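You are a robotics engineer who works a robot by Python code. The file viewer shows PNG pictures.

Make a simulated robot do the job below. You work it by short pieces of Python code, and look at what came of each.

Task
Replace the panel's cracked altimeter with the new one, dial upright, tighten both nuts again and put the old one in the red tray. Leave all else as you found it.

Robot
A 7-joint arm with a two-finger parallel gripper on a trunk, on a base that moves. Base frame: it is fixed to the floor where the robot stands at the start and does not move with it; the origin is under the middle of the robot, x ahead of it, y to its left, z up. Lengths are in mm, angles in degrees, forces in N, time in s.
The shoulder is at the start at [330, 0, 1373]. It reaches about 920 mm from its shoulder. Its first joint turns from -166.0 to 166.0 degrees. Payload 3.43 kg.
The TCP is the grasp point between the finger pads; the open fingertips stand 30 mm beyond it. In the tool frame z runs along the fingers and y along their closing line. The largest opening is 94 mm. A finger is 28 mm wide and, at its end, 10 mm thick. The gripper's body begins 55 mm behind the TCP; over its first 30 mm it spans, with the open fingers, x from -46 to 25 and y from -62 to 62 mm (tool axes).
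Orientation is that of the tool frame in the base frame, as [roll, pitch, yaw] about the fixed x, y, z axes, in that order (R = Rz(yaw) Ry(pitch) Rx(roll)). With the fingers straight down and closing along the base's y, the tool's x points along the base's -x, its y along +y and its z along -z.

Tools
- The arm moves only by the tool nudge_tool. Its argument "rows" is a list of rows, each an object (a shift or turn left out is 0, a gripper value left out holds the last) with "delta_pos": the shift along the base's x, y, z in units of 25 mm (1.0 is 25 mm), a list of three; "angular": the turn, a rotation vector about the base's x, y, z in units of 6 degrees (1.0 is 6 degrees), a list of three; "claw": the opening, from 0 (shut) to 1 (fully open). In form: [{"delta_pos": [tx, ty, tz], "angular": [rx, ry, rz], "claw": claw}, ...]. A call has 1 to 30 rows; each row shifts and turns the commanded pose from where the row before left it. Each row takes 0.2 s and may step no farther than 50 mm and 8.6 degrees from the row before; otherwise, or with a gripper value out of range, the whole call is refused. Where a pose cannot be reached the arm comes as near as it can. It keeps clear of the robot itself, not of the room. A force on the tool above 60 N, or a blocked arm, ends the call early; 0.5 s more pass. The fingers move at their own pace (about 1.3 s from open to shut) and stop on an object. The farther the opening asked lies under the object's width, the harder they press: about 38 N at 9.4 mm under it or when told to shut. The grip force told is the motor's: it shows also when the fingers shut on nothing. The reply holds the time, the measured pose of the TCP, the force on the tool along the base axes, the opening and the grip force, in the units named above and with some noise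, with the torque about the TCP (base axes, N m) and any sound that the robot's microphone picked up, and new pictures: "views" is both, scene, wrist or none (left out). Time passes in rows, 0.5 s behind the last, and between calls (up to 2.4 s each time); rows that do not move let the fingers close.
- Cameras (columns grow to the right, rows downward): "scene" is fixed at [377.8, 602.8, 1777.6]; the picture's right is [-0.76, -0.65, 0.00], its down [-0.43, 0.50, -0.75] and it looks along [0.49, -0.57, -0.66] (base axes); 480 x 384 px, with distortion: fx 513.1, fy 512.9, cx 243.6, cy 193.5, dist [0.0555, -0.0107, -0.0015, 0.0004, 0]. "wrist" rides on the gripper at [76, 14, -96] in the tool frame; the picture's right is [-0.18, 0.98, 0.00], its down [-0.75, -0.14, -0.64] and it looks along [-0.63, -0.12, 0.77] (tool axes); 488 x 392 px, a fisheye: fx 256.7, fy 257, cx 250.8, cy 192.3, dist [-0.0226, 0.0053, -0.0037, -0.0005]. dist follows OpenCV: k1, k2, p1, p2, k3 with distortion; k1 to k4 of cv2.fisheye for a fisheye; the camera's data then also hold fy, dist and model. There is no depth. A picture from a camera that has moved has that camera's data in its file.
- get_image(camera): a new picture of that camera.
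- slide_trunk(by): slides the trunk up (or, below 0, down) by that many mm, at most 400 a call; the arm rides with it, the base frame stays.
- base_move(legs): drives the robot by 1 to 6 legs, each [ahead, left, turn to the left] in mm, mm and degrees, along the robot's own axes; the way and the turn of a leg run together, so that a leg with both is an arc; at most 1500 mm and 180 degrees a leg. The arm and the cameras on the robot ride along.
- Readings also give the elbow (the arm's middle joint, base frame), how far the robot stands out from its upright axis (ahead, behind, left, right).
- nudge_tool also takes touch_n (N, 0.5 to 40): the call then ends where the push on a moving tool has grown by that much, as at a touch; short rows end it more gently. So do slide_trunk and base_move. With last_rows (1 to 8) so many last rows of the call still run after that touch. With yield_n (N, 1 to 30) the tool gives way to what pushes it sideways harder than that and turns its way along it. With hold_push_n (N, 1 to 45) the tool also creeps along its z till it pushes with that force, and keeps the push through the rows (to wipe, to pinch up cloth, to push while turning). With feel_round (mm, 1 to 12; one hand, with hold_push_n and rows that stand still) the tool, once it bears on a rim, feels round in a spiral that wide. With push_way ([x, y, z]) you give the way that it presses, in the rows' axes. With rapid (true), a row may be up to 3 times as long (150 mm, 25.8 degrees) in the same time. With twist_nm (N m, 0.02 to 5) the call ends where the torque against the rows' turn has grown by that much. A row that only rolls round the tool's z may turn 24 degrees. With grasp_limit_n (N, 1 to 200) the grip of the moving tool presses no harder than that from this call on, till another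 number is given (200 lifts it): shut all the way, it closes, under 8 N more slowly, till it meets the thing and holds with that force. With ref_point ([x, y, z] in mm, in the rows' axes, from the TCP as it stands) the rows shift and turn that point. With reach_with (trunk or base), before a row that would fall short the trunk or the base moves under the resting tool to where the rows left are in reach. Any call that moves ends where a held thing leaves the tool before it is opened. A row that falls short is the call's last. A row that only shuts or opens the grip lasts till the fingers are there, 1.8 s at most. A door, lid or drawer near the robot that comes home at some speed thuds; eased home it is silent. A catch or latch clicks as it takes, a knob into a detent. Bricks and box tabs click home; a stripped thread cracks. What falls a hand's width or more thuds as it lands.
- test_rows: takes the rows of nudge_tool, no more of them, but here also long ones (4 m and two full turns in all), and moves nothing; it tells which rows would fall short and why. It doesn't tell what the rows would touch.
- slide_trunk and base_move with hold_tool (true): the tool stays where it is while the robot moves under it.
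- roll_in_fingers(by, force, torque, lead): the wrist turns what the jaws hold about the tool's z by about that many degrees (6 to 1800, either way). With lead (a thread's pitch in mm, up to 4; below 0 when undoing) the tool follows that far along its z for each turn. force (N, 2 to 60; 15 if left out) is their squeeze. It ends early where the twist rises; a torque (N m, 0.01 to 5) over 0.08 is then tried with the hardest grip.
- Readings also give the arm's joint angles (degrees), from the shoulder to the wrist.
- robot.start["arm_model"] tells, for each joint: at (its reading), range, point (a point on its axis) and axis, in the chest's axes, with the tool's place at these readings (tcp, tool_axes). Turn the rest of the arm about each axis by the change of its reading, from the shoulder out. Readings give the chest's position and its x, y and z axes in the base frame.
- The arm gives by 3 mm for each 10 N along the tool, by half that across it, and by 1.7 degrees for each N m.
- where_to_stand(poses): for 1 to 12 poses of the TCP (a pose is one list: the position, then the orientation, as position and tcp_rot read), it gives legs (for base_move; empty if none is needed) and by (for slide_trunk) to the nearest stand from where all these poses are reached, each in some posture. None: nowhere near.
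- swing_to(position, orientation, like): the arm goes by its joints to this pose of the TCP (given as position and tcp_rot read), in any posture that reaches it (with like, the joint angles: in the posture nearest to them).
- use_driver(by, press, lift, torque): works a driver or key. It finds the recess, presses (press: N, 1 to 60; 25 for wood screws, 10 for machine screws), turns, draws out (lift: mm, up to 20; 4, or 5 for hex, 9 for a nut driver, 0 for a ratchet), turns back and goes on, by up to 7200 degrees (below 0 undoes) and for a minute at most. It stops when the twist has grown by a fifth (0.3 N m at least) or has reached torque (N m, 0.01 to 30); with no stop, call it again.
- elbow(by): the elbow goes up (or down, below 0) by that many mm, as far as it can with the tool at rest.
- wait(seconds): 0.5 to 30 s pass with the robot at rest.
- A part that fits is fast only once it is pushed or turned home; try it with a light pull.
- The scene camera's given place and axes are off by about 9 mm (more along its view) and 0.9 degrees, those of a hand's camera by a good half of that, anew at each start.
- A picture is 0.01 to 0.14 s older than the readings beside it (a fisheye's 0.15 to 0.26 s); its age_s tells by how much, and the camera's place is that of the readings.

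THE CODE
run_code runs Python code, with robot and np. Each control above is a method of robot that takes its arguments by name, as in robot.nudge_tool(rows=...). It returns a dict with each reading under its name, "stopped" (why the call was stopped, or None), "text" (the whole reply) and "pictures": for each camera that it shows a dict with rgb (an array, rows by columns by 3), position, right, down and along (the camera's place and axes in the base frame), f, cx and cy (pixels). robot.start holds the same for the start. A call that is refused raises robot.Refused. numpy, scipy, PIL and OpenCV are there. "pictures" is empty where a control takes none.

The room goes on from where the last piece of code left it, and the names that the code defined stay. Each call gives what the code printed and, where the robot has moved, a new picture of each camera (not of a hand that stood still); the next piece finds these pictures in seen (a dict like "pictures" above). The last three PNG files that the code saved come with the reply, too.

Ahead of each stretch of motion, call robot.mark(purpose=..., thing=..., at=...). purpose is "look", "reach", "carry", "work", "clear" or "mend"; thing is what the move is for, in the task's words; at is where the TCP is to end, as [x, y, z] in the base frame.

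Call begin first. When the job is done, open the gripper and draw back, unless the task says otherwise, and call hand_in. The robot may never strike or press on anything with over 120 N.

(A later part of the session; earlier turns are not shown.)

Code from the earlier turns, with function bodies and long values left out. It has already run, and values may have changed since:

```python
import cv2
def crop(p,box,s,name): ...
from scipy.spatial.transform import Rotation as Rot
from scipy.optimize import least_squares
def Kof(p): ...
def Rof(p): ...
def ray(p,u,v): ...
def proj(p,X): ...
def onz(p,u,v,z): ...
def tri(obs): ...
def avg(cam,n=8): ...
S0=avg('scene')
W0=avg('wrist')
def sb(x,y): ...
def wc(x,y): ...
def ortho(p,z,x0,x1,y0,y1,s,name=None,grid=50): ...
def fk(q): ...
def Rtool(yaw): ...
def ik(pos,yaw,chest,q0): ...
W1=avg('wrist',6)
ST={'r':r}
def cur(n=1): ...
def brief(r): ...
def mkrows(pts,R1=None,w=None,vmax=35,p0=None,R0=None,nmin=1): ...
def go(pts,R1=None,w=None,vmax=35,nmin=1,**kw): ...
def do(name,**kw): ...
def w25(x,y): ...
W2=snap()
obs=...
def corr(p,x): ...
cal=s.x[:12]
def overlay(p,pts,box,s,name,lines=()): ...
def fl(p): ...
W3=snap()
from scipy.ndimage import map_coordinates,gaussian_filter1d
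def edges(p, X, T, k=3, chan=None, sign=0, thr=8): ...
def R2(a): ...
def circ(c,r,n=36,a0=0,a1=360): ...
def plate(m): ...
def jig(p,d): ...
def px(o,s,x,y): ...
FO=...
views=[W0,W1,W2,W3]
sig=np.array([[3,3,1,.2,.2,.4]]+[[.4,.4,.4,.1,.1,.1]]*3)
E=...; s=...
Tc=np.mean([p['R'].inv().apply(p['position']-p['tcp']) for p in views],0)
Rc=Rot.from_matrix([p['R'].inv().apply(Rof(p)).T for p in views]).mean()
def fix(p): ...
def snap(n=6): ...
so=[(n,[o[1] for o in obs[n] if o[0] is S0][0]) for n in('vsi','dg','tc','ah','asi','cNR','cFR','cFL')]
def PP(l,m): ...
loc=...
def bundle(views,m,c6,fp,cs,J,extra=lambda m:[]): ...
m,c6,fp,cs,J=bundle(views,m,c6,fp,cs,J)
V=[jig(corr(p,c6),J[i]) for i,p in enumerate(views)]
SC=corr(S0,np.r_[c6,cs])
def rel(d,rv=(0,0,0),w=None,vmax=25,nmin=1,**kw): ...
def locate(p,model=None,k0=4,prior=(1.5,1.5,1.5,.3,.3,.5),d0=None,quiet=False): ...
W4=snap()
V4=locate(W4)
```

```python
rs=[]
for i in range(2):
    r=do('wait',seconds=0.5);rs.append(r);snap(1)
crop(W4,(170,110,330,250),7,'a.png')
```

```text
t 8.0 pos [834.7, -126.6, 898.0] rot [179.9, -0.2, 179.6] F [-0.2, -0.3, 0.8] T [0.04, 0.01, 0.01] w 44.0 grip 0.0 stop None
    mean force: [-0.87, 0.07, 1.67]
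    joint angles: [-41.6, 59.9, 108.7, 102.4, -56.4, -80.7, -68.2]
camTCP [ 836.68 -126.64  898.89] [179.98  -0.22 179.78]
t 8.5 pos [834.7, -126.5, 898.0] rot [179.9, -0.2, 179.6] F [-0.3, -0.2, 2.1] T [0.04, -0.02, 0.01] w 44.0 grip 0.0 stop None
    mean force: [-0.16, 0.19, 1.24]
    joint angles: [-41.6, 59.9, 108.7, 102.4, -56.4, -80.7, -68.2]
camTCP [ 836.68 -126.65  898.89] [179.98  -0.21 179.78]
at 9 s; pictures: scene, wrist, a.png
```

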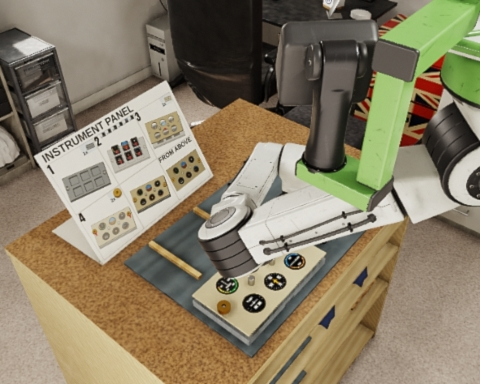

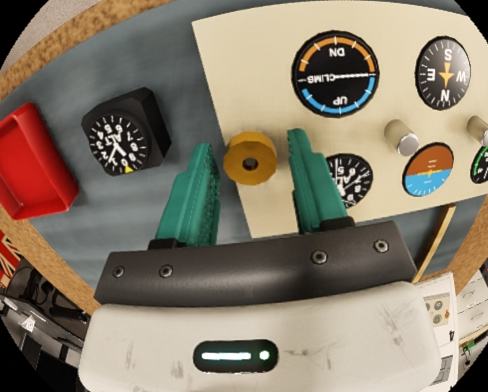

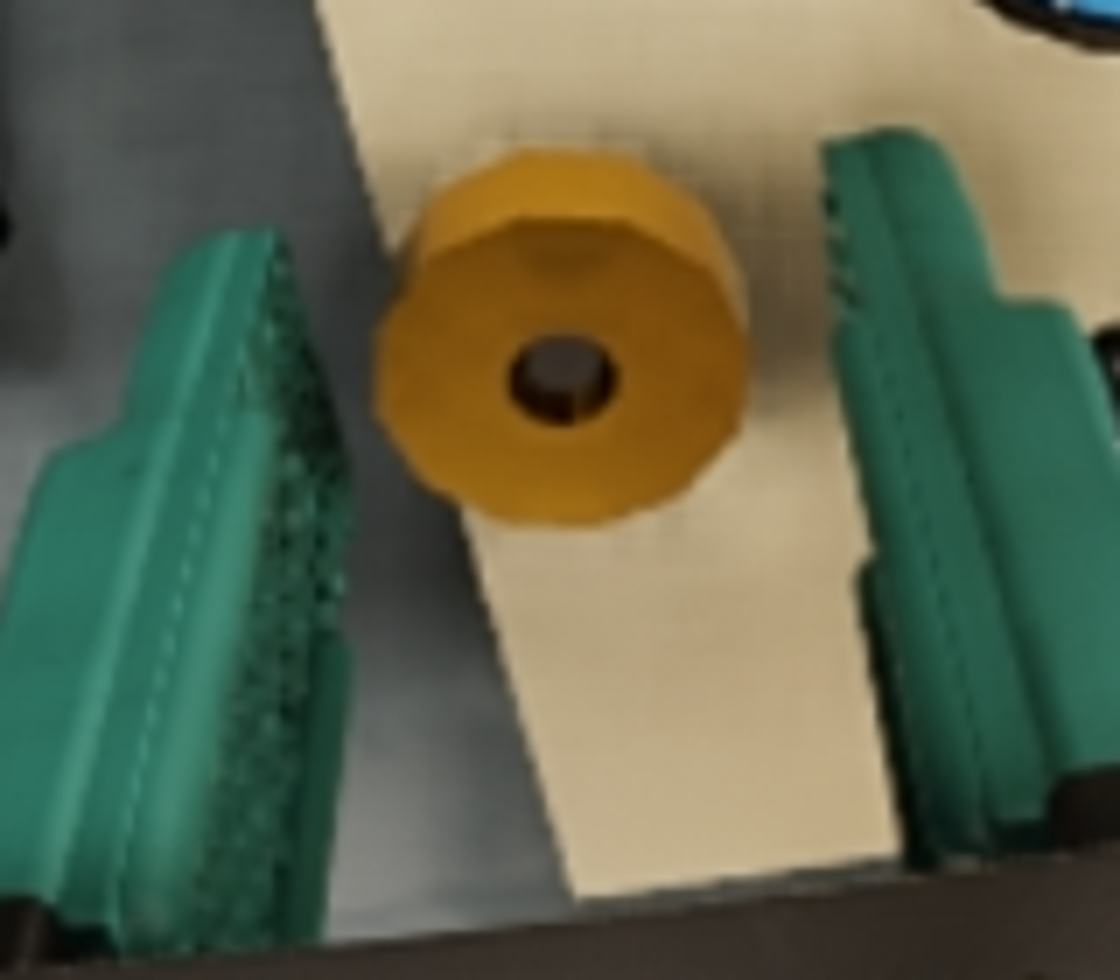

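```python
RD=[([590.2,-315.9,1081.5],[180,0,179.9]),([752.8,-314.0,1080.9],[180,-.1,-179.8]),([825.3,-136.0,998.2],[180,-.1,-179.8]),([835.4,-124.3,929.7],[180,-.2,179.6]),([834.7,-126.6,897.95],[179.9,-.2,179.6])]
views=[W0,W1,W2,W3,W4]
FO+=[(W4,-1,1,px((170,110),7,277,229)),(W4,-1,-1,px((170,110),7,353,470)),(W4,1,1,px((170,110),7,820,147))]
for p in views: p['cam_tcp'],p['cam_R']=p['tcp'],p['R']
def setpose(p,t,R):
    p['tcp']=np.array(t,float);p['R']=R;p['position']=p['tcp']+R.apply(Tc);p['right'],p['down'],p['along']=(R*Rc).as_matrix().T;return p
def intr(p,k):
    q=dict(p);q['f']=p['f']*(1+k[0]/100);q['fy']=p['fy']*(1+k[0]/100);q['cx']=p['cx']+k[1];q['cy']=p['cy']+k[2];q['dist']=p['dist']+[k[3]/100,0,0,0];return q
X,T=plate(m);E=[edges(q,X,T,k=1.5,sign=-1,thr=15) for q in V+[V4]];ES=edges(SC,X,T,k=1.2,sign=-1,thr=15)
def bundle2(touch,ks):
    sig=np.array([[4,4,1,.2,.2,.4]]+[[.8,.8,.8,.15,.15,.25]]*(len(views)-1))
    def res(v):
        m,c6,fp,cs,k,J=v[:9],v[9:15],v[15:18],v[18:24],v[24:28],v[28:].reshape(-1,6);X,T=plate(m);o=[]
        for i,p in enumerate(views):
            f,n,ok=E[i];o.append((((proj(intr(jig(corr(p,c6),J[i]),k),X)-f)*n).sum(1))[ok]/.5)
        f,n,ok=ES;o.append((((proj(corr(S0,np.r_[c6,cs]),X)-f)*n).sum(1))[ok]/.7)
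        for p,sy,sx,uv in FO:o.append((proj(intr(corr(p,c6),k),p['tcp']+p['R'].apply([sx*fp[0],sy*(p['w']/2+fp[1]),fp[2]]))[0]-uv)/[.4,1])
        o=np.concatenate(o);o=np.sign(o)*np.sqrt(2*(np.sqrt(1+o*o)-1))
        return np.r_[o,(J/sig).ravel(),c6[:3]/.4,c6[3:]/3,(fp-[13.5,0,30])/[1,1,.4],cs[:3]/.6,cs[3:]/7,k/np.array([1,2,2,1])/ks,touch*(W4['tcp'][2]+J[4,2]-30-m[2])/.3]
    s=least_squares(res,np.r_[m,c6,fp,cs,np.zeros(4),np.zeros(6*len(views))]);v=s.x
    print('cost',2*s.cost,'\nm',v[:9],'\nc6',v[9:15],'fp',v[15:18],'cs',v[18:24],'k',v[24:28]);print(v[28:].reshape(-1,6));return v
for src in('cam','read'):
    for p,(t,e) in zip(views,RD):
        setpose(p,*((p['cam_tcp'],p['cam_R']) if src=='cam' else (t,Rot.from_euler('xyz',e,degrees=True))))
    for touch,ks in((0,.01),(1,.01),(1,1)):
        print('==',src,touch,ks);v=bundle2(touch,ks)
```

```text
== cam 0 0.01
cost 431.96467077142563 
m [832.48   6.44 863.58   0.93  80.73 146.33  76.44  76.58  25.62] 
c6 [ 0.07 -0.66  0.62  2.96 -2.89 -5.09] fp [13.47  0.28 30.08] cs [ 0.49 -0.08 -0.09 -0.22  3.62 -2.27] k [ 0.  0. -0.  0.]
[[ 6.31 -0.03 -0.92  0.06  0.36  0.2 ]
 [-1.5   0.51 -0.87  0.11  0.13  0.02]
 [-0.25 -2.45  2.14  0.05 -0.11  0.04]
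 [ 1.31  0.35  0.77 -0.12 -0.09  0.52]
 [ 0.19  1.53 -1.42 -0.02 -0.14 -0.16]]
== cam 1 0.01
cost 440.7316348140663 
m [830.53   6.06 867.48   0.92  80.39 145.72  76.11  76.28  25.51] 
c6 [ 0.05 -0.66  0.62  4.48 -2.64 -8.16] fp [13.73  0.96 29.78] cs [ 0.47 -0.11 -0.09  0.01  1.31 -2.54] k [ 0.  0. -0.  0.]
[[ 7.    0.47 -0.97  0.04  0.37  0.19]
 [-1.3   0.99 -1.07  0.1   0.14  0.01]
 [-0.29 -2.55  2.03  0.05 -0.11  0.04]
 [ 1.21  0.18  0.92 -0.12 -0.09  0.51]
 [ 0.1   1.34 -1.22  0.01 -0.14 -0.16]]
== cam 1 1
cost 431.48711803327217 
m [830.4    6.08 867.49   0.82  80.51 146.11  76.21  76.41  25.55] 
c6 [-0.46 -0.67  0.73  3.92 -1.8  -7.87] fp [13.74  1.09 29.71] cs [ 0.45 -0.2  -0.14  0.29  3.71 -1.27] k [-0.66  1.44 -2.23  0.12]
[[ 7.28  0.99 -1.    0.02  0.41  0.22]
 [-1.06  1.18 -1.01  0.09  0.15  0.03]
 [-0.12 -2.42  1.95  0.06 -0.1   0.03]
 [ 1.08  0.07  0.89 -0.11 -0.08  0.5 ]
 [-0.19  1.08 -1.17  0.01 -0.12 -0.17]]
== read 0 0.01
cost 439.35629854236856 
m [831.94   6.47 863.2    0.94  80.75 146.38  76.46  76.61  25.62] 
c6 [ 0.04 -0.67  0.66  2.9  -2.92 -5.11] fp [13.48  0.27 30.08] cs [ 0.5  -0.08 -0.08 -0.78  3.84 -2.26] k [ 0.  0. -0.  0.]
[[ 5.72 -0.46 -0.99  0.03  0.36  0.25]
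 [-1.74  0.24 -1.05  0.05  0.13 -0.02]
 [-0.89 -3.06  1.41  0.03 -0.09 -0.06]
 [ 0.89  1.28  1.13  0.   -0.08  0.53]
 [ 1.53  1.51 -0.82 -0.03 -0.16 -0.03]]
== read 1 0.01
cost 448.2526702020768 
m [829.97   6.09 867.13   0.93  80.41 145.77  76.14  76.31  25.52] 
c6 [ 0.03 -0.67  0.65  4.44 -2.67 -8.2 ] fp [13.75  0.96 29.78] cs [ 0.47 -0.11 -0.08 -0.57  1.52 -2.51] k [ 0.  0. -0.  0.]
[[ 6.41  0.03 -1.05  0.01  0.36  0.24]
 [-1.55  0.72 -1.25  0.04  0.14 -0.02]
 [-0.93 -3.17  1.29  0.02 -0.09 -0.06]
 [ 0.78  1.11  1.28  0.   -0.09  0.53]
 [ 1.44  1.32 -0.62 -0.   -0.16 -0.02]]
== read 1 1
cost 436.6068085082827 
m [829.81   6.18 867.16   0.8   80.56 146.25  76.25  76.47  25.57] 
c6 [-0.54 -0.72  0.75  3.62 -1.72 -7.83] fp [13.74  1.12 29.7 ] cs [ 0.45 -0.23 -0.15 -0.18  4.57 -0.94] k [-0.86  1.84 -2.29  0.19]
[[ 6.78  0.61 -1.09 -0.02  0.41  0.27]
 [-1.23  0.9  -1.19  0.02  0.15 -0.01]
 [-0.69 -3.02  1.19  0.04 -0.08 -0.08]
 [ 0.61  1.    1.26  0.01 -0.07  0.51]
 [ 1.04  1.05 -0.54 -0.01 -0.14 -0.04]]
at 9 s; pictures: none, as the robot has not moved
```

```python
v=bundle2(1,.01);m,c6,fp,cs,J=v[:9],v[9:15],v[15:18],v[18:24],v[28:].reshape(-1,6)
V=[jig(corr(p,c6),J[i]) for i,p in enumerate(views)];SC=corr(S0,np.r_[c6,cs])
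def snap(n=6):
    p=fix(avg('wrist',n));p['w']=ST['r']['gripper_width'];p['cam_tcp'],p['cam_R']=p['tcp'],p['R'];p['r']={k:x for k,x in ST['r'].items() if k!='pictures'};return setpose(p,*cur())
print('nut',tri([(V[1],*w25(981,318)),(V[2],*px((180,0),4,350,444)),(V[3],*px((180,0),4,269,545)),(V[4],*px((170,110),7,564,379)),(SC,*sb(627,230))]))
print('model',PP([[0,-130,0],[0,130,0]],m),'tcp',V[4]['tcp'])
for uv in[(277,229),(353,470),(820,147)]:print(onz(V[4],*px((170,110),7,*uv),m[2]))
ortho(V[4],m[2],795,865,-160,-90,12,'a.png',10)
N=np.array([832.1,-124.3,m[2]])
overlay(V[4],[],(170,110,330,250),7,'b.png',fl(V[4])+[circ(N+[0,0,h],r,37,0,359.9)[0] for h,r in((16,15),(6,15),(16,4.3))])
```

```text
cost 448.2526702020768 
m [829.97   6.09 867.13   0.93  80.41 145.77  76.14  76.31  25.52] 
c6 [ 0.03 -0.67  0.65  4.44 -2.67 -8.2 ] fp [13.75  0.96 29.78] cs [ 0.47 -0.11 -0.08 -0.57  1.52 -2.51] k [ 0.  0. -0.  0.]
[[ 6.41  0.03 -1.05  0.01  0.36  0.24]
 [-1.55  0.72 -1.25  0.04  0.14 -0.02]
 [-0.93 -3.17  1.29  0.02 -0.09 -0.06]
 [ 0.78  1.11  1.28  0.   -0.09  0.53]
 [ 1.44  1.32 -0.62 -0.   -0.16 -0.02]]
nut (array([ 831.84, -125.02,  883.23]), [0.8, 0.6, 0.4, 0.3, 0.7])
model [[ 832.08 -123.89  867.13]
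 [ 827.85  136.07  867.13]] tcp [ 836.14 -125.28  897.33]
[ 822.89 -148.43  867.13]
[ 848.93 -148.2   867.13]
[ 823.36 -102.22  867.13]
at 9 s; pictures: a.png, b.png
```

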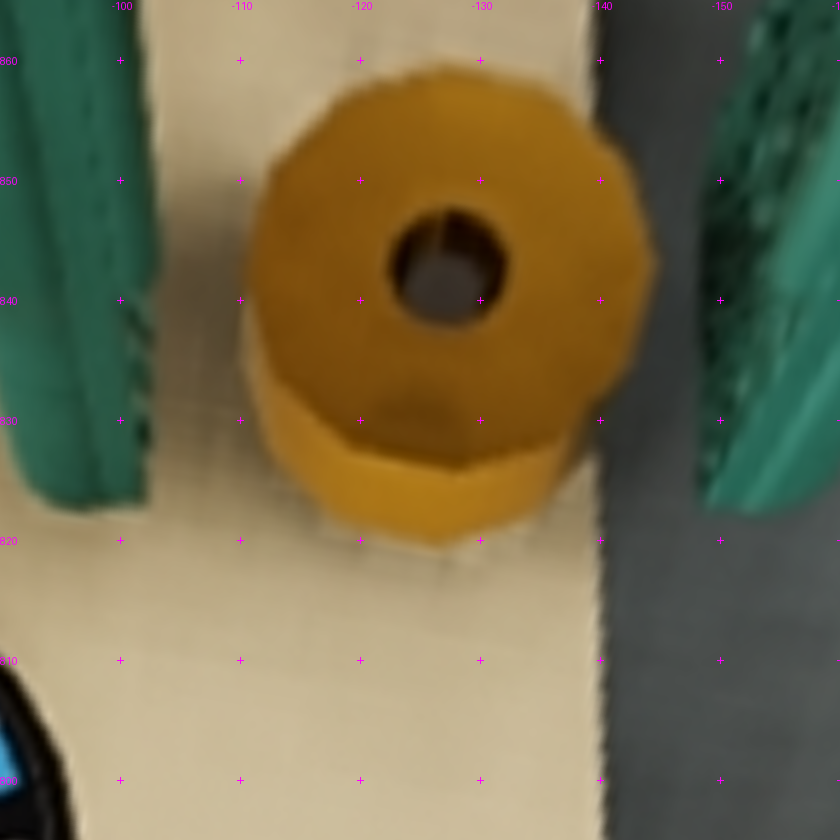

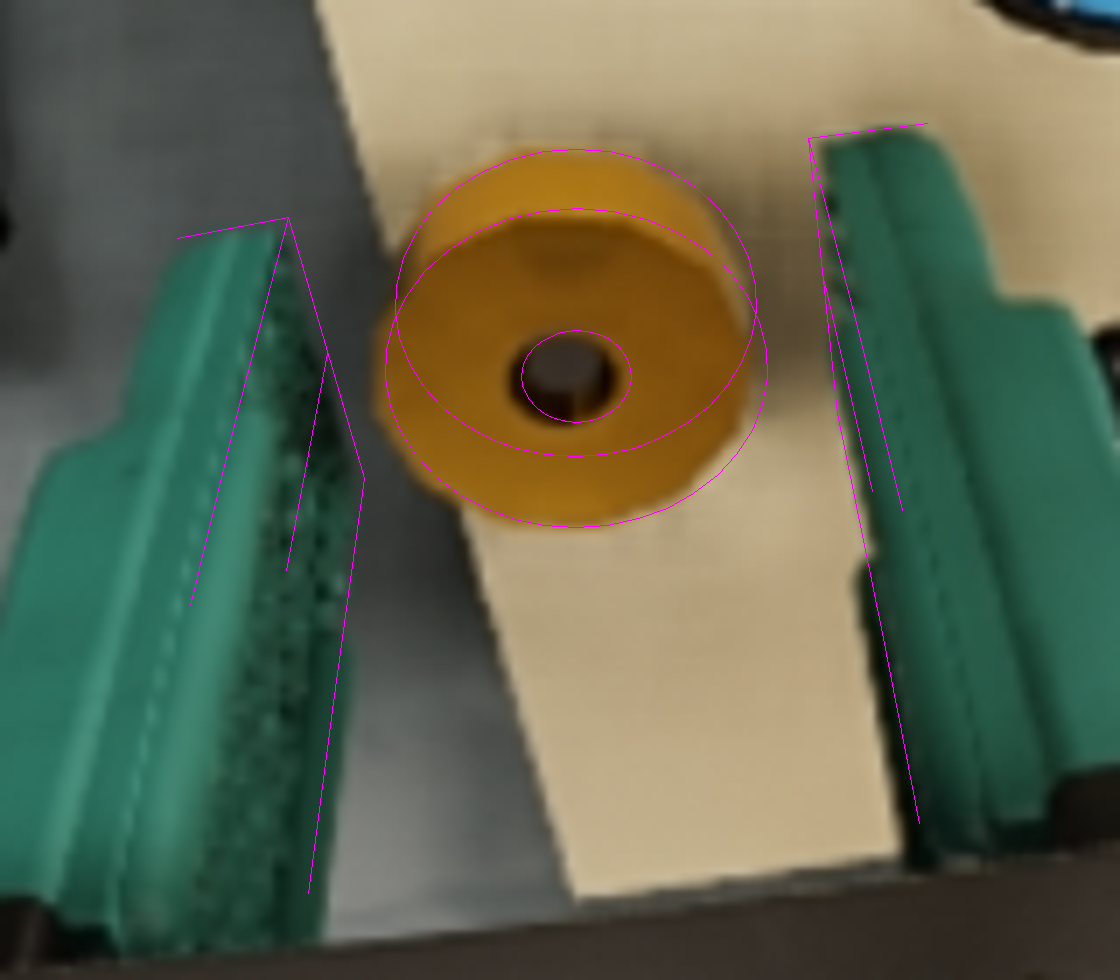

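```python
def rollrows(deg,w=None,dz=0,step=22):
    # deg: about base z (ccw from above), turned about the tool's own axis
    n=int(np.ceil(abs(deg)/step));a=-cur()[1].apply([0,0,1.])
    return [dict({'angular':(a*deg/n/6).tolist()},**({'claw':w/94} if w is not None else {}),**({'delta_pos':[0,0,dz/n/25]} if dz else {})) for i in range(n)]
def row(d=(0,0,0),rv=(0,0,0),w=None):
    r={'delta_pos':(np.array(d,float)/25).tolist(),'angular':(np.array(rv,float)/6).tolist()}
    if w is not None:r['claw']=w/94
    return r
robot.mark(purpose="work",thing="undo the right nut",at=[831,-126.5,901])
do('nudge_tool',rows=[row([-3.5,0,3],[0,0,-6])]+rollrows(-69,step=18))
W5=snap();V5=locate(W5,d0=J[4]*[1,1,1,0,0,0]);overlay(V5,plate(m)[0],(0,0,488,260),2.5,'a.png',fl(V5));ortho(V5,m[2]+16,795,865,-160,-90,12,'b.png',10);print(W5['cam_tcp'])
```

```text
t 10.2 pos [831.8, -124.9, 901.3] rot [-179.8, 0.1, 104.7] F [-0.5, -0.5, 0.4] T [0.0, 0.01, 0.04] w 44.0 grip 0.0 stop None
    joint angles: [-34.8, 72.2, 118.1, 102.6, -64.9, -68.1, -1.6]
    joints allow a turn about the tool's z of: [180.0, -230.0]
located [ 832.59 -124.4   901.17] [-179.79    0.07  104.64] d [ 0.79  0.5  -0.13  0.03  0.02 -0.06] n 103 rms 0.57
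[ 831.44 -124.72  902.73]
at 10 s; pictures: scene, wrist, a.png, b.png
```

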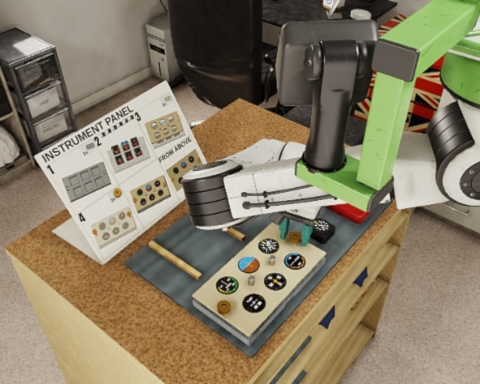

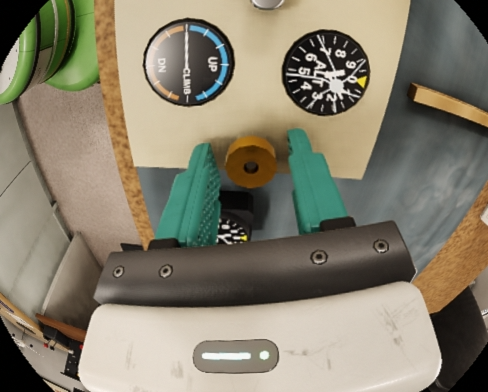

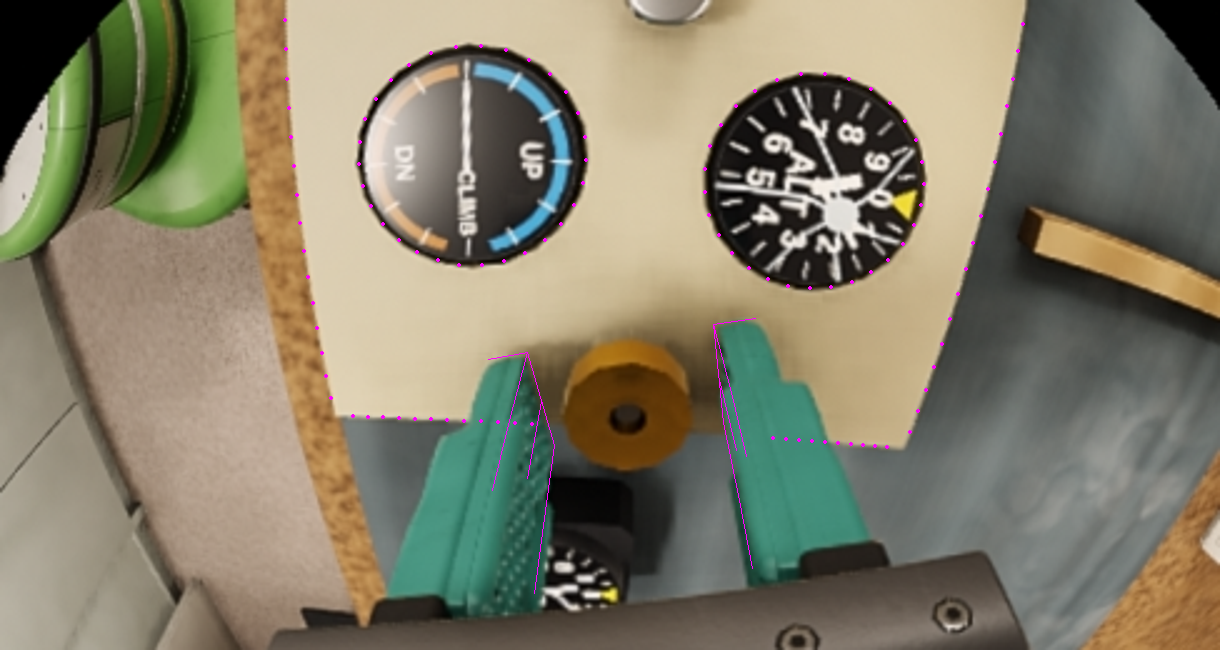

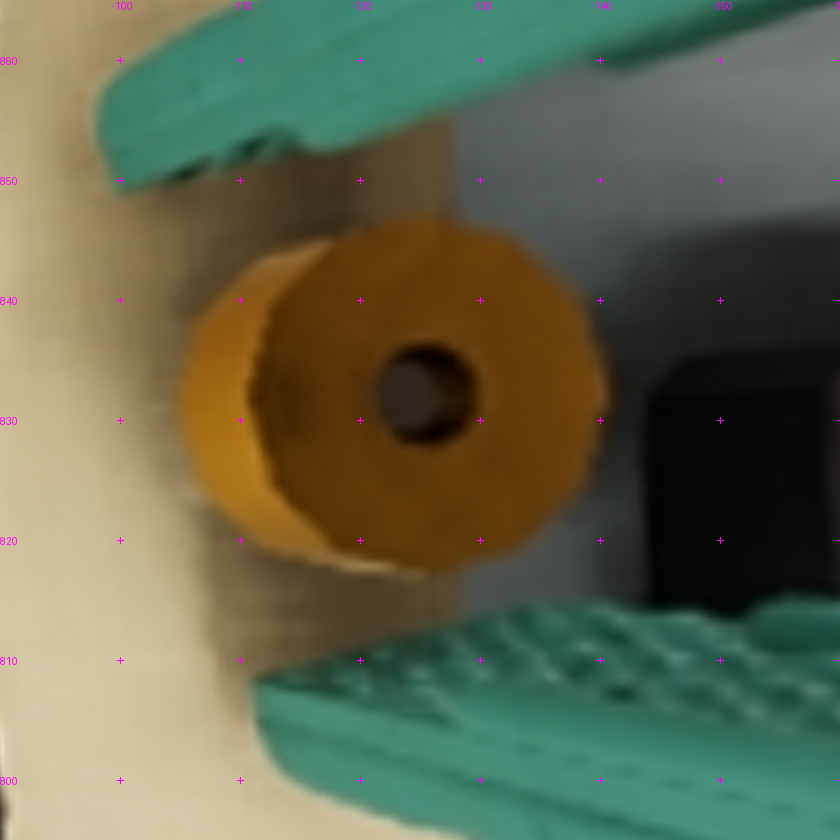

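```python
r=do('roll_in_fingers',by=-720,force=30,torque=1.0,lead=-1.25)
W6=snap();V6=locate(W6);ortho(V6,m[2]+16,795,865,-160,-90,12,'b.png',10);print(W6['cam_tcp'])
```

```text
t 37.9 pos [832.5, -125.6, 907.5] rot [-179.9, -0.8, -72.3] F [-0.1, 0.4, -0.3] T [0.01, -0.02, 0.0] w 44.2 grip 0.0 stop None
    mean force: [0.08, -1.25, -2.24]
    joint angles: [-56.1, 4.6, 69.4, 113.6, -5.4, -114.6, -123.1]
    fingers rolled: -720.0
    strokes: 5
located [ 832.56 -122.38  905.67] [179.93  -1.39 -72.18] d [ 0.06  3.22 -1.83 -0.61 -0.02  0.12] n 58 rms 0.95
[ 833.87 -123.87  906.61]
at 38 s; pictures: scene, wrist, b.png
```

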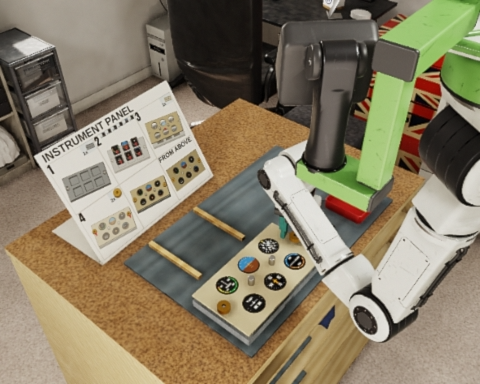

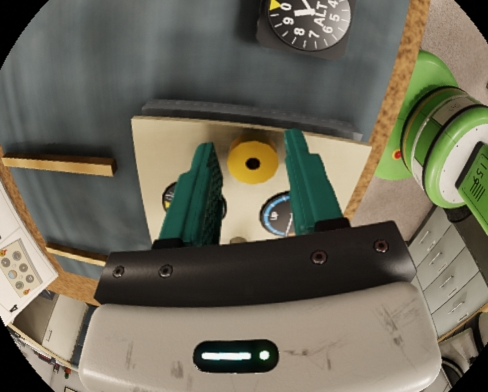

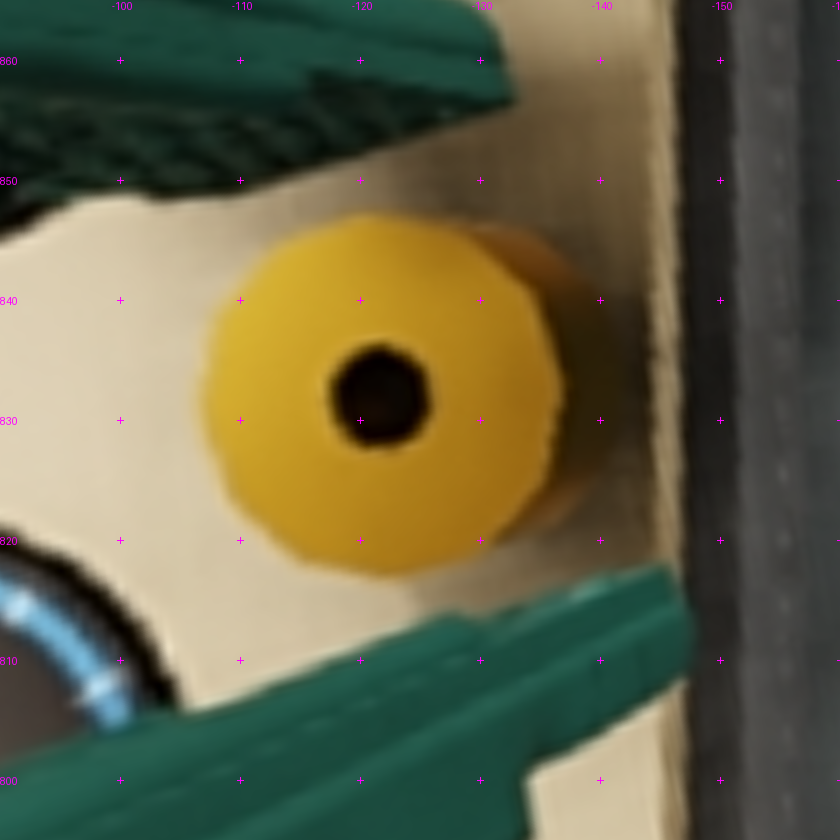

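```python
print(r['text'])
def plate_for(p,m,th=3):
    X,T=plate(m);X=X.copy();vis=((p['position']-X)*T).sum(1)>0;vis[:180]=False;X[vis,2]-=th;return X,T
V6=locate(W6,plate_for(W6,m))
overlay(V6,plate_for(W6,m)[0],(100,60,400,260),4,'a.png',fl(V6))
NR=np.array([832.1,-125.4]);
uv=proj(jig(corr(W6,c6),np.array([0.06,3.22,-1.83,-0.61,-0.02,0.12])),[832,-121.6,m[2]+16])[0]
for h in(16,18,20,22):print(h,onz(V6,*uv,m[2]+h))
```

```text
clock: 37.9
position: [832.5, -125.6, 907.5]
tcp_rot: [-179.9, -0.8, -72.3]
ft_force: [-0.1, 0.4, -0.3]
mean force: [0.08, -1.25, -2.24]
ft_torque: [0.01, -0.02, 0.0]
gripper_width: 44.2
finger_force: 0.0
joint angles: [-56.1, 4.6, 69.4, 113.6, -5.4, -114.6, -123.1]
elbow: [543.9, 18.8, 1009.8]
trunk travel left (down, up): [-569.0, 41.0]
robot x, y, heading: [163.0, 2.4, -0.1]
stands out: [736.0, 450.0, 290.0, 290.0]
chest position: [491.1, 1.2, 1373.6]
chest axes: [[1.0, 0.0034, -0.0001], [-0.0034, 1.0, 0.0], [0.0001, 0.0, 1.0]]
fingers rolled: -720.0
strokes: 5
located [ 833.05 -125.2   905.88] [-179.82   -0.62  -71.27] d [ 0.55  0.4  -1.62  0.2  -0.02  1.03] n 59 rms 0.89
16 [ 832.45 -123.97  883.13]
18 [ 832.66 -125.25  885.13]
20 [ 832.87 -126.53  887.13]
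22 [ 833.09 -127.81  889.13]
at 38 s; pictures: a.png
```

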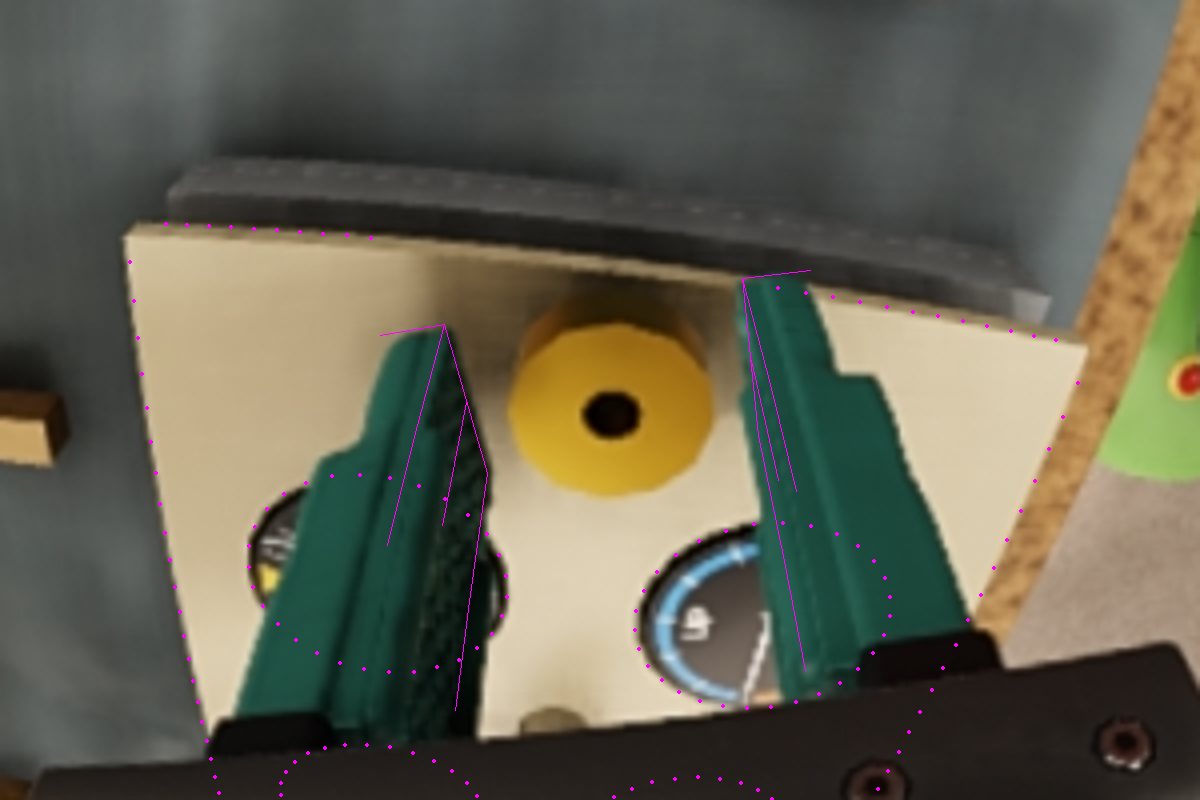

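```python
do('nudge_tool',rows=[row([-0.5,0,-3])])
r=do('roll_in_fingers',by=-1080,force=20,lead=-1.25);print(r['elbow'])
def look(k0=4,**kw):
    p=snap();return locate(p,plate_for(p,m),k0=k0,**kw)
V7=look();overlay(V7,plate_for(V7,m)[0],(100,60,400,260),4,'a.png',fl(V7))
```

```text
t 38.5 pos [832.0, -126.1, 903.6] rot [-179.9, -0.7, -72.5] F [-0.2, 0.0, -1.2] T [0.02, -0.03, 0.05] w 44.2 grip 0.1 stop None
    joint angles: [-56.8, 3.9, 69.7, 113.3, -4.7, -114.1, -122.1]
    joints allow a turn about the tool's z of: [360.0, -50.0]
t 107.4 pos [831.2, -127.3, 910.5] rot [-179.9, -0.2, -27.0] F [1.6, 0.3, -0.6] T [0.06, -0.05, 0.02] w 28.4 grip 18.5 stop it has come off its thread and is still held
    joint angles: [-55.7, 7.7, 71.8, 113.3, -8.0, -115.2, -172.2]
    fingers rolled: -1067.0
    strokes: 9
    stopped: it has come off its thread and is still held
[555.1, 33.6, 1007.0]
located [ 832.06 -125.88  910.05] [-179.82   -0.52  -27.12] d [ 0.86  1.42 -0.45 -0.07 -0.33 -0.12] n 139 rms 0.54
at 107 s; pictures: scene, wrist, a.png
```

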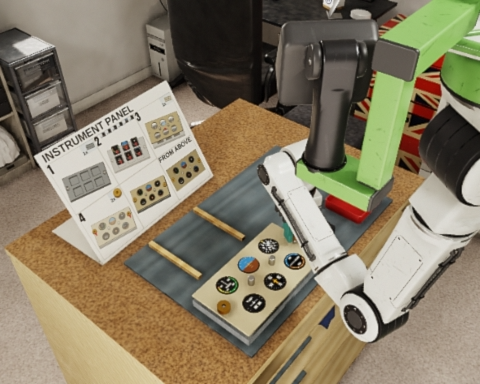

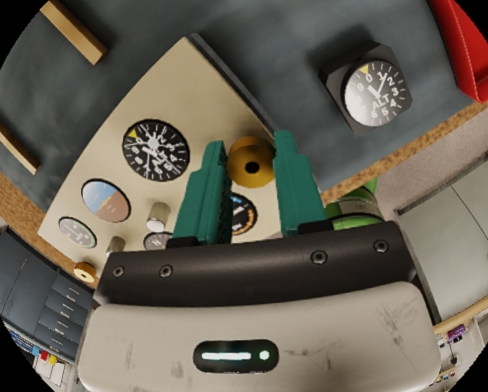

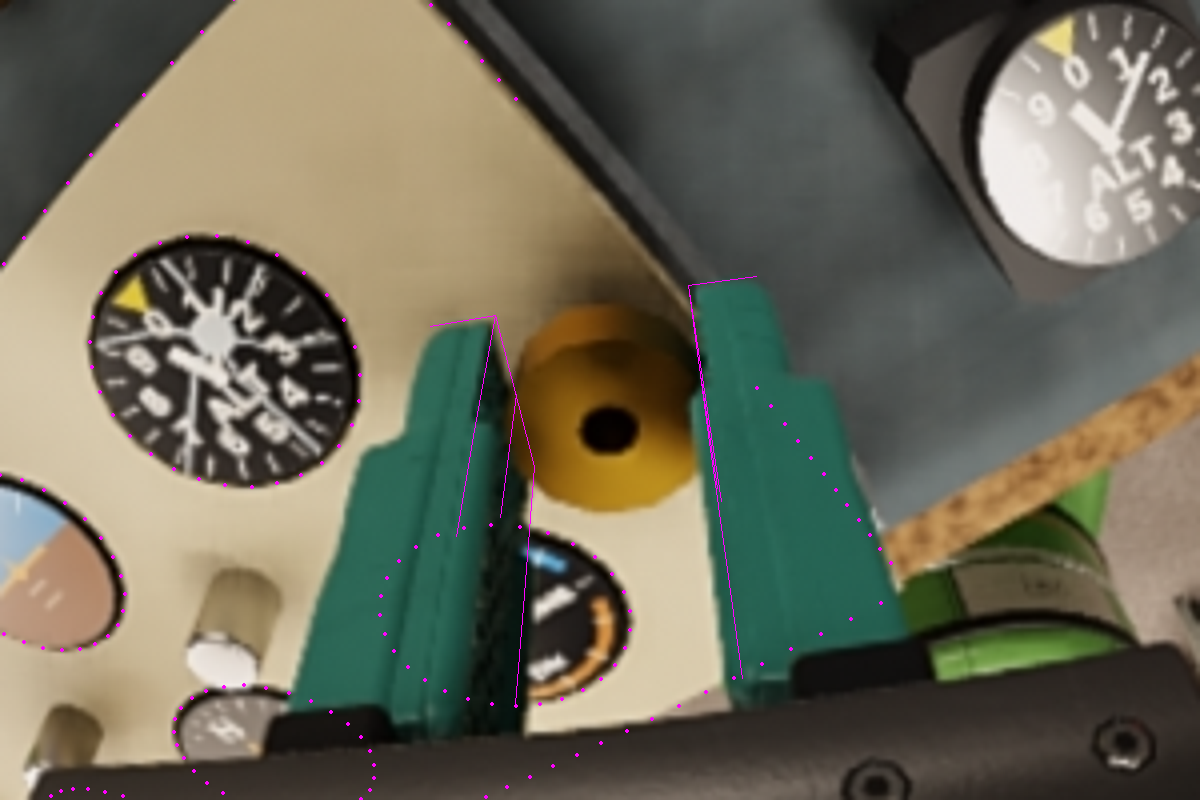

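```python
print('mat',tri([(V[0],*wc(27,238)),(V[1],*w25(388,212)),(V[2],*w25(68,244))]))
print('table left',onz(SC,5,250,832),onz(SC,150,376,832),'mat',onz(SC,*sb(411,836),834))
for h in(20,22,24,26):print(h,onz(V7,*px((100,60),4,609,430),m[2]+h))
robot.mark(purpose="carry",thing="right nut, to the mat",at=[915,-205,870])
c,R=cur()
rows=[row([0,0,4]),row([0,0,8]),row([0,0,10])]+mkrows([c+[0,0,42],[915,-205,945],[915,-205,890]],Rtool(-120),p0=c+[0,0,22])
print(robot.test_rows(rows=rows)['text'])
r=do('nudge_tool',rows=rows);print(r['elbow'])
V8=look();overlay(V8,plate_for(V8,m)[0],(0,0,488,260),2.5,'a.png',fl(V8))
```

```text
mat (array([ 738.75, -452.82,  827.41]), [0.7, 1.1, 1.4])
table left [1369.94  329.04  832.  ] [852.6  326.33 832.  ] mat [725.18 166.58 834.  ]
20 [ 828.73 -123.57  887.13]
22 [ 829.81 -124.37  889.13]
24 [ 830.89 -125.17  891.13]
26 [ 831.97 -125.97  893.13]
would fall short: row 1, 2, 3 (row 1: joint 6, 7 at its end (1 is at the shoulder); short by 5.0 mm and 0.0 degrees; another posture of the arm reaches the last pose; with reach_with the robot looks for a place from which the rows are in reach)
t 108.0 pos [831.3, -127.5, 911.0] rot [-179.9, -0.2, -27.0] F [1.0, 0.0, -1.2] T [0.0, -0.07, 0.03] w 28.0 grip 37.1 stop None
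    joint angles: [-55.5, 7.9, 71.6, 113.3, -8.2, -115.3, -172.3]
    out of reach, approached as far as the arm can: row 1 (row 1: joint 6, 7 at its end (1 is at the shoulder); short by 5.0 mm and 0.0 degrees)
    joints allow a turn about the tool's z of: [360.0, -70.0]
[555.6, 33.3, 1009.9]
located [ 832.16 -126.07  910.6 ] [-179.82   -0.54  -27.16] d [ 0.86  1.43 -0.4  -0.09 -0.34 -0.16] n 143 rms 0.55
at 108 s; pictures: scene, wrist, a.png
```

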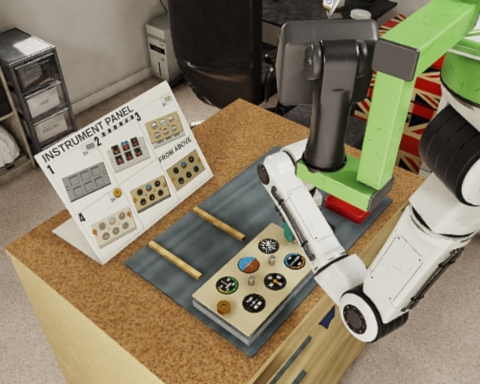

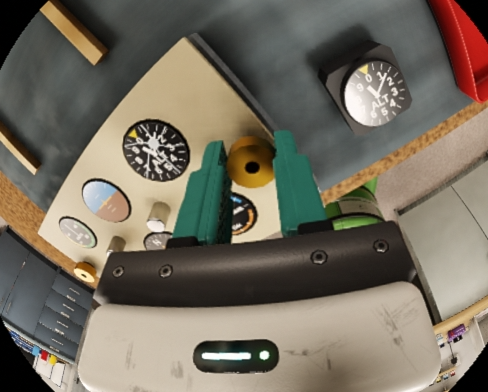

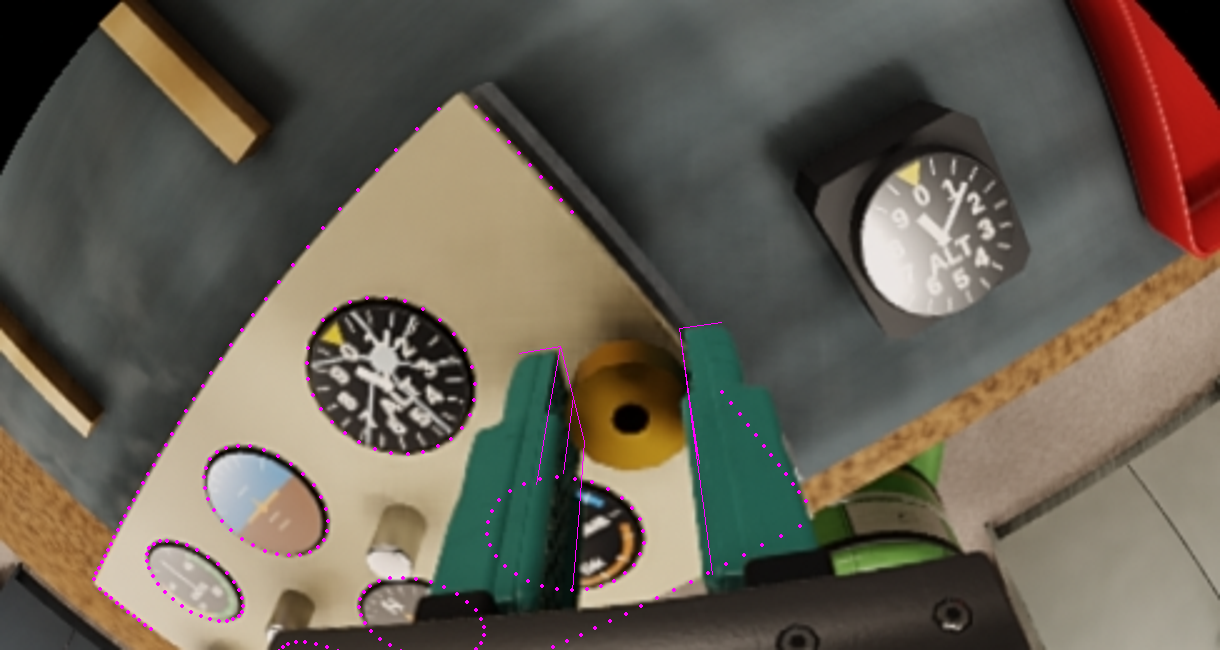

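```python
def safe(rows,**kw):
    t=robot.test_rows(rows=rows)['text'];print('test:',t)
    if 'fall short: row' in t: return None
    r=do('nudge_tool',rows=rows,**kw);print('    elbow',r['elbow']);return r
c,R=cur()
rows=[row([0,0,3],[0,0,-5]),row([0,0,8],[0,0,-7]),row([0,0,11],[0,0,-7])]+mkrows([c+[0,0,42],[915,-205,945],[915,-205,890]],Rtool(-120),p0=c+[0,0,22],R0=Rot.from_euler('z',-19,degrees=True)*R)
if safe(rows):
    V8=look();overlay(V8,plate_for(V8,m)[0],(0,0,488,260),2.5,'a.png',fl(V8))
```

```text
test: every row is in reach
t 111.7 pos [914.7, -203.0, 890.2] rot [-179.8, -0.1, -120.2] F [0.0, -0.3, -0.2] T [0.02, 0.0, -0.01] w 28.0 grip 36.9 stop None
    joint angles: [-25.2, 42.4, 77.8, 83.2, -41.3, -92.9, -110.8]
    joints allow a turn about the tool's z of: [300.0, -80.0]
    elbow [737.4, 77.4, 1108.3]
located [ 915.98 -203.26  893.13] [-178.72    0.5  -119.71] d [ 1.28 -0.26  2.93 -0.02 -1.23  0.48] n 111 rms 1.04
at 112 s; pictures: scene, wrist, a.png
```

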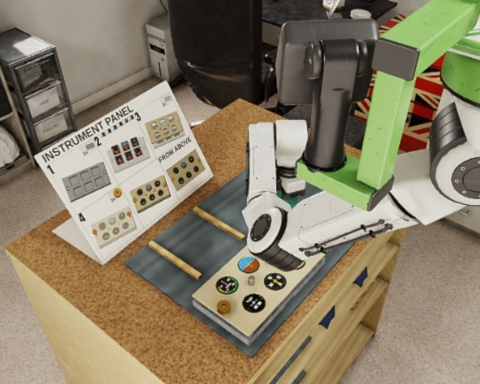

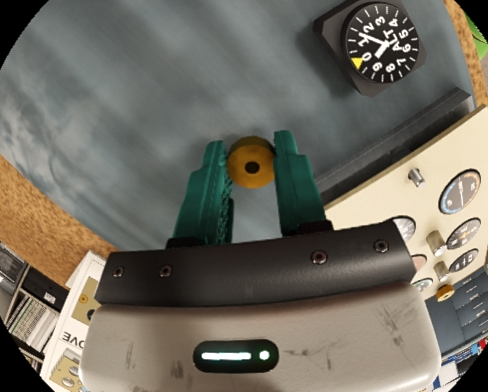

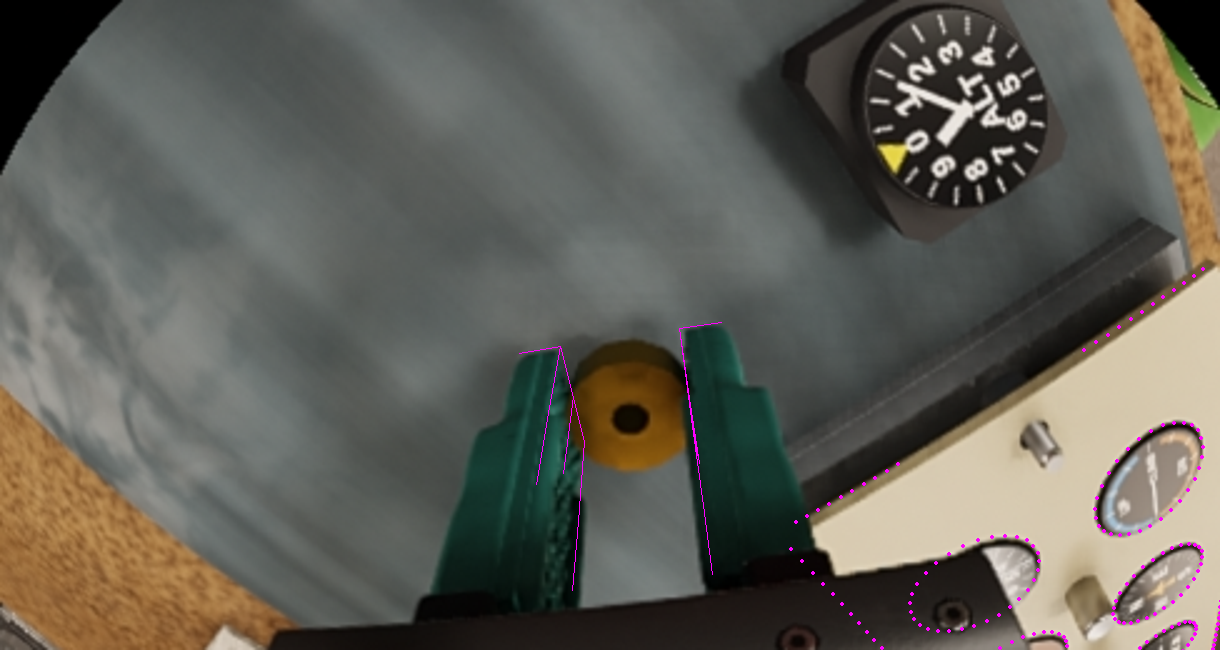

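```python
r=do('nudge_tool',rows=[row([0,0,-5])]*4+[row([0,0,-2.5])]*8,touch_n=3)
V9=look();crop(V9,(170,110,330,250),6,'a.png')
```

```text
t 114.1 pos [915.4, -204.2, 863.7] rot [180.0, -0.1, -120.0] F [-0.2, -0.1, 1.1] T [-0.01, 0.01, -0.01] w 28.0 grip 37.1 stop stopped in row 10: the force on the tool changed by as much as was asked; the commanded pose now lies on the row's line, as far along as the tool got
    joint angles: [-24.7, 40.6, 77.9, 79.5, -39.5, -89.6, -109.1]
    joints allow a turn about the tool's z of: [300.0, -80.0]
    stopped in row 10: the force on the tool changed by as much as was asked; the commanded pose now lies on the row's line, as far along as the tool got
located [ 914.72 -198.46  858.97] [-179.85    0.08 -120.58] d [-0.68  5.74 -4.73  0.08 -0.22 -0.58] n 76 rms 0.85
at 114 s; pictures: scene, wrist, a.png
```

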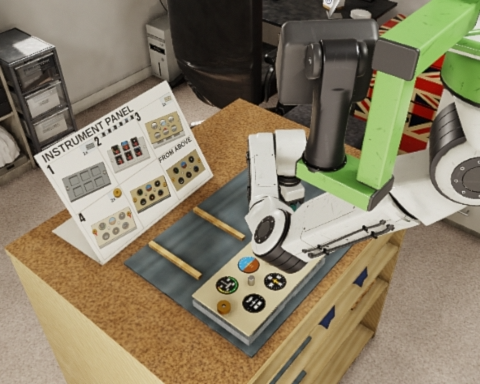

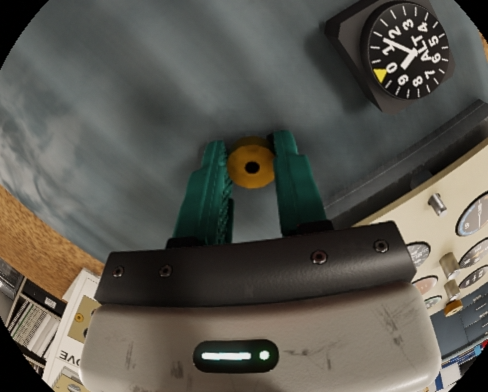

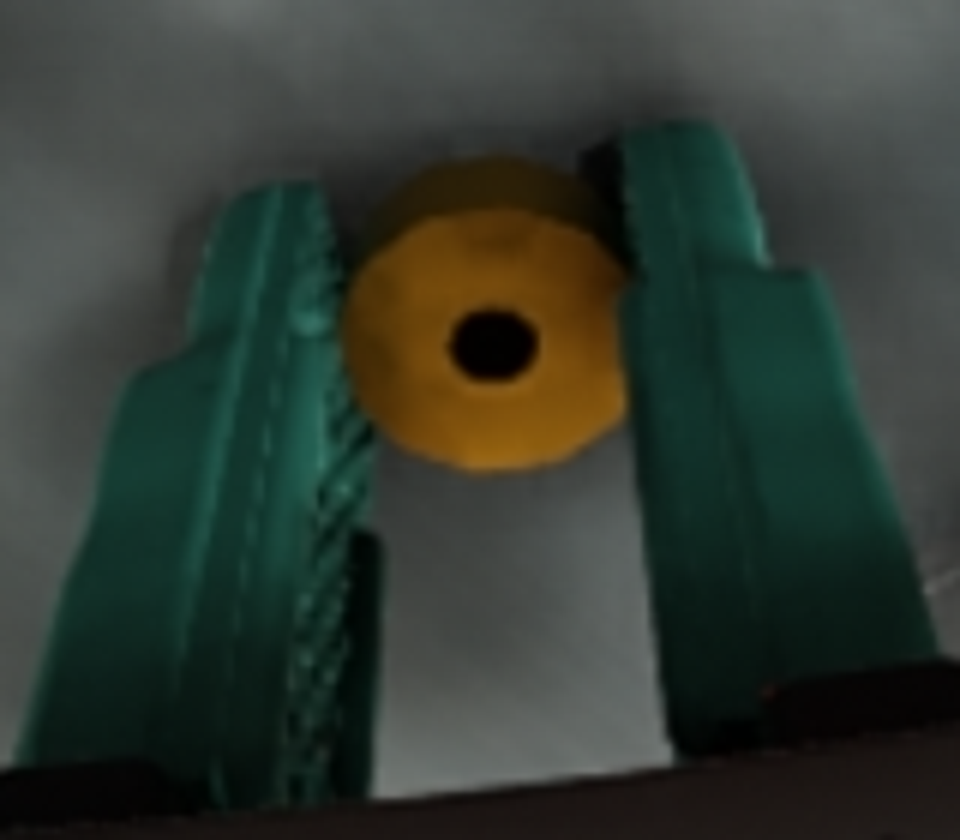

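```python
NUTR_PLACE=(cur()[0].copy(),-120)
robot.mark(purpose="clear",thing="right nut",at=[915,-204,940])
do('nudge_tool',rows=[row(w=46)])
V10=snap()
robot.mark(purpose="reach",thing="left nut of the panel",at=[827,137,901])
c,R=cur()
rows=[row([0,0,6]),row([0,0,14])]+mkrows([[c[0],c[1],955],[828,137,960],[828,137,930]],Rtool(135),p0=c+[0,0,20],vmax=38)
if safe(rows):
    V11=look();overlay(V11,plate_for(V11,m)[0],(0,0,488,260),2.5,'a.png',fl(V11));ortho(V11,m[2]+16,795,865,100,170,12,'b.png',10)
```

```text
t 114.8 pos [915.6, -204.1, 863.2] rot [180.0, -0.1, -120.0] F [-0.1, 0.0, 0.3] T [-0.02, -0.03, 0.03] w 45.9 grip 0.0 stop None
    mean force: [-0.07, -0.23, 0.31]
    joint angles: [-24.6, 40.6, 77.9, 79.4, -39.5, -89.5, -109.0]
    joints allow a turn about the tool's z of: [300.0, -80.0]
test: every row is in reach
t 119.2 pos [829.0, 136.7, 930.4] rot [-179.9, 0.0, 134.8] F [-1.1, 0.5, -0.2] T [-0.04, -0.01, 0.0] w 45.9 grip 0.0 stop None
    joint angles: [-80.6, 69.3, 112.1, 105.9, -63.4, -76.0, 12.7]
    joints allow a turn about the tool's z of: [110.0, -220.0]
    elbow [581.3, 331.6, 1231.3]
located [827.08 139.33 934.5 ] [-179.95    0.01  135.74] d [-1.92  2.63  4.1   0.03 -0.04  0.94] n 105 rms 0.56
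at 119 s; pictures: scene, wrist, a.png, b.png
```

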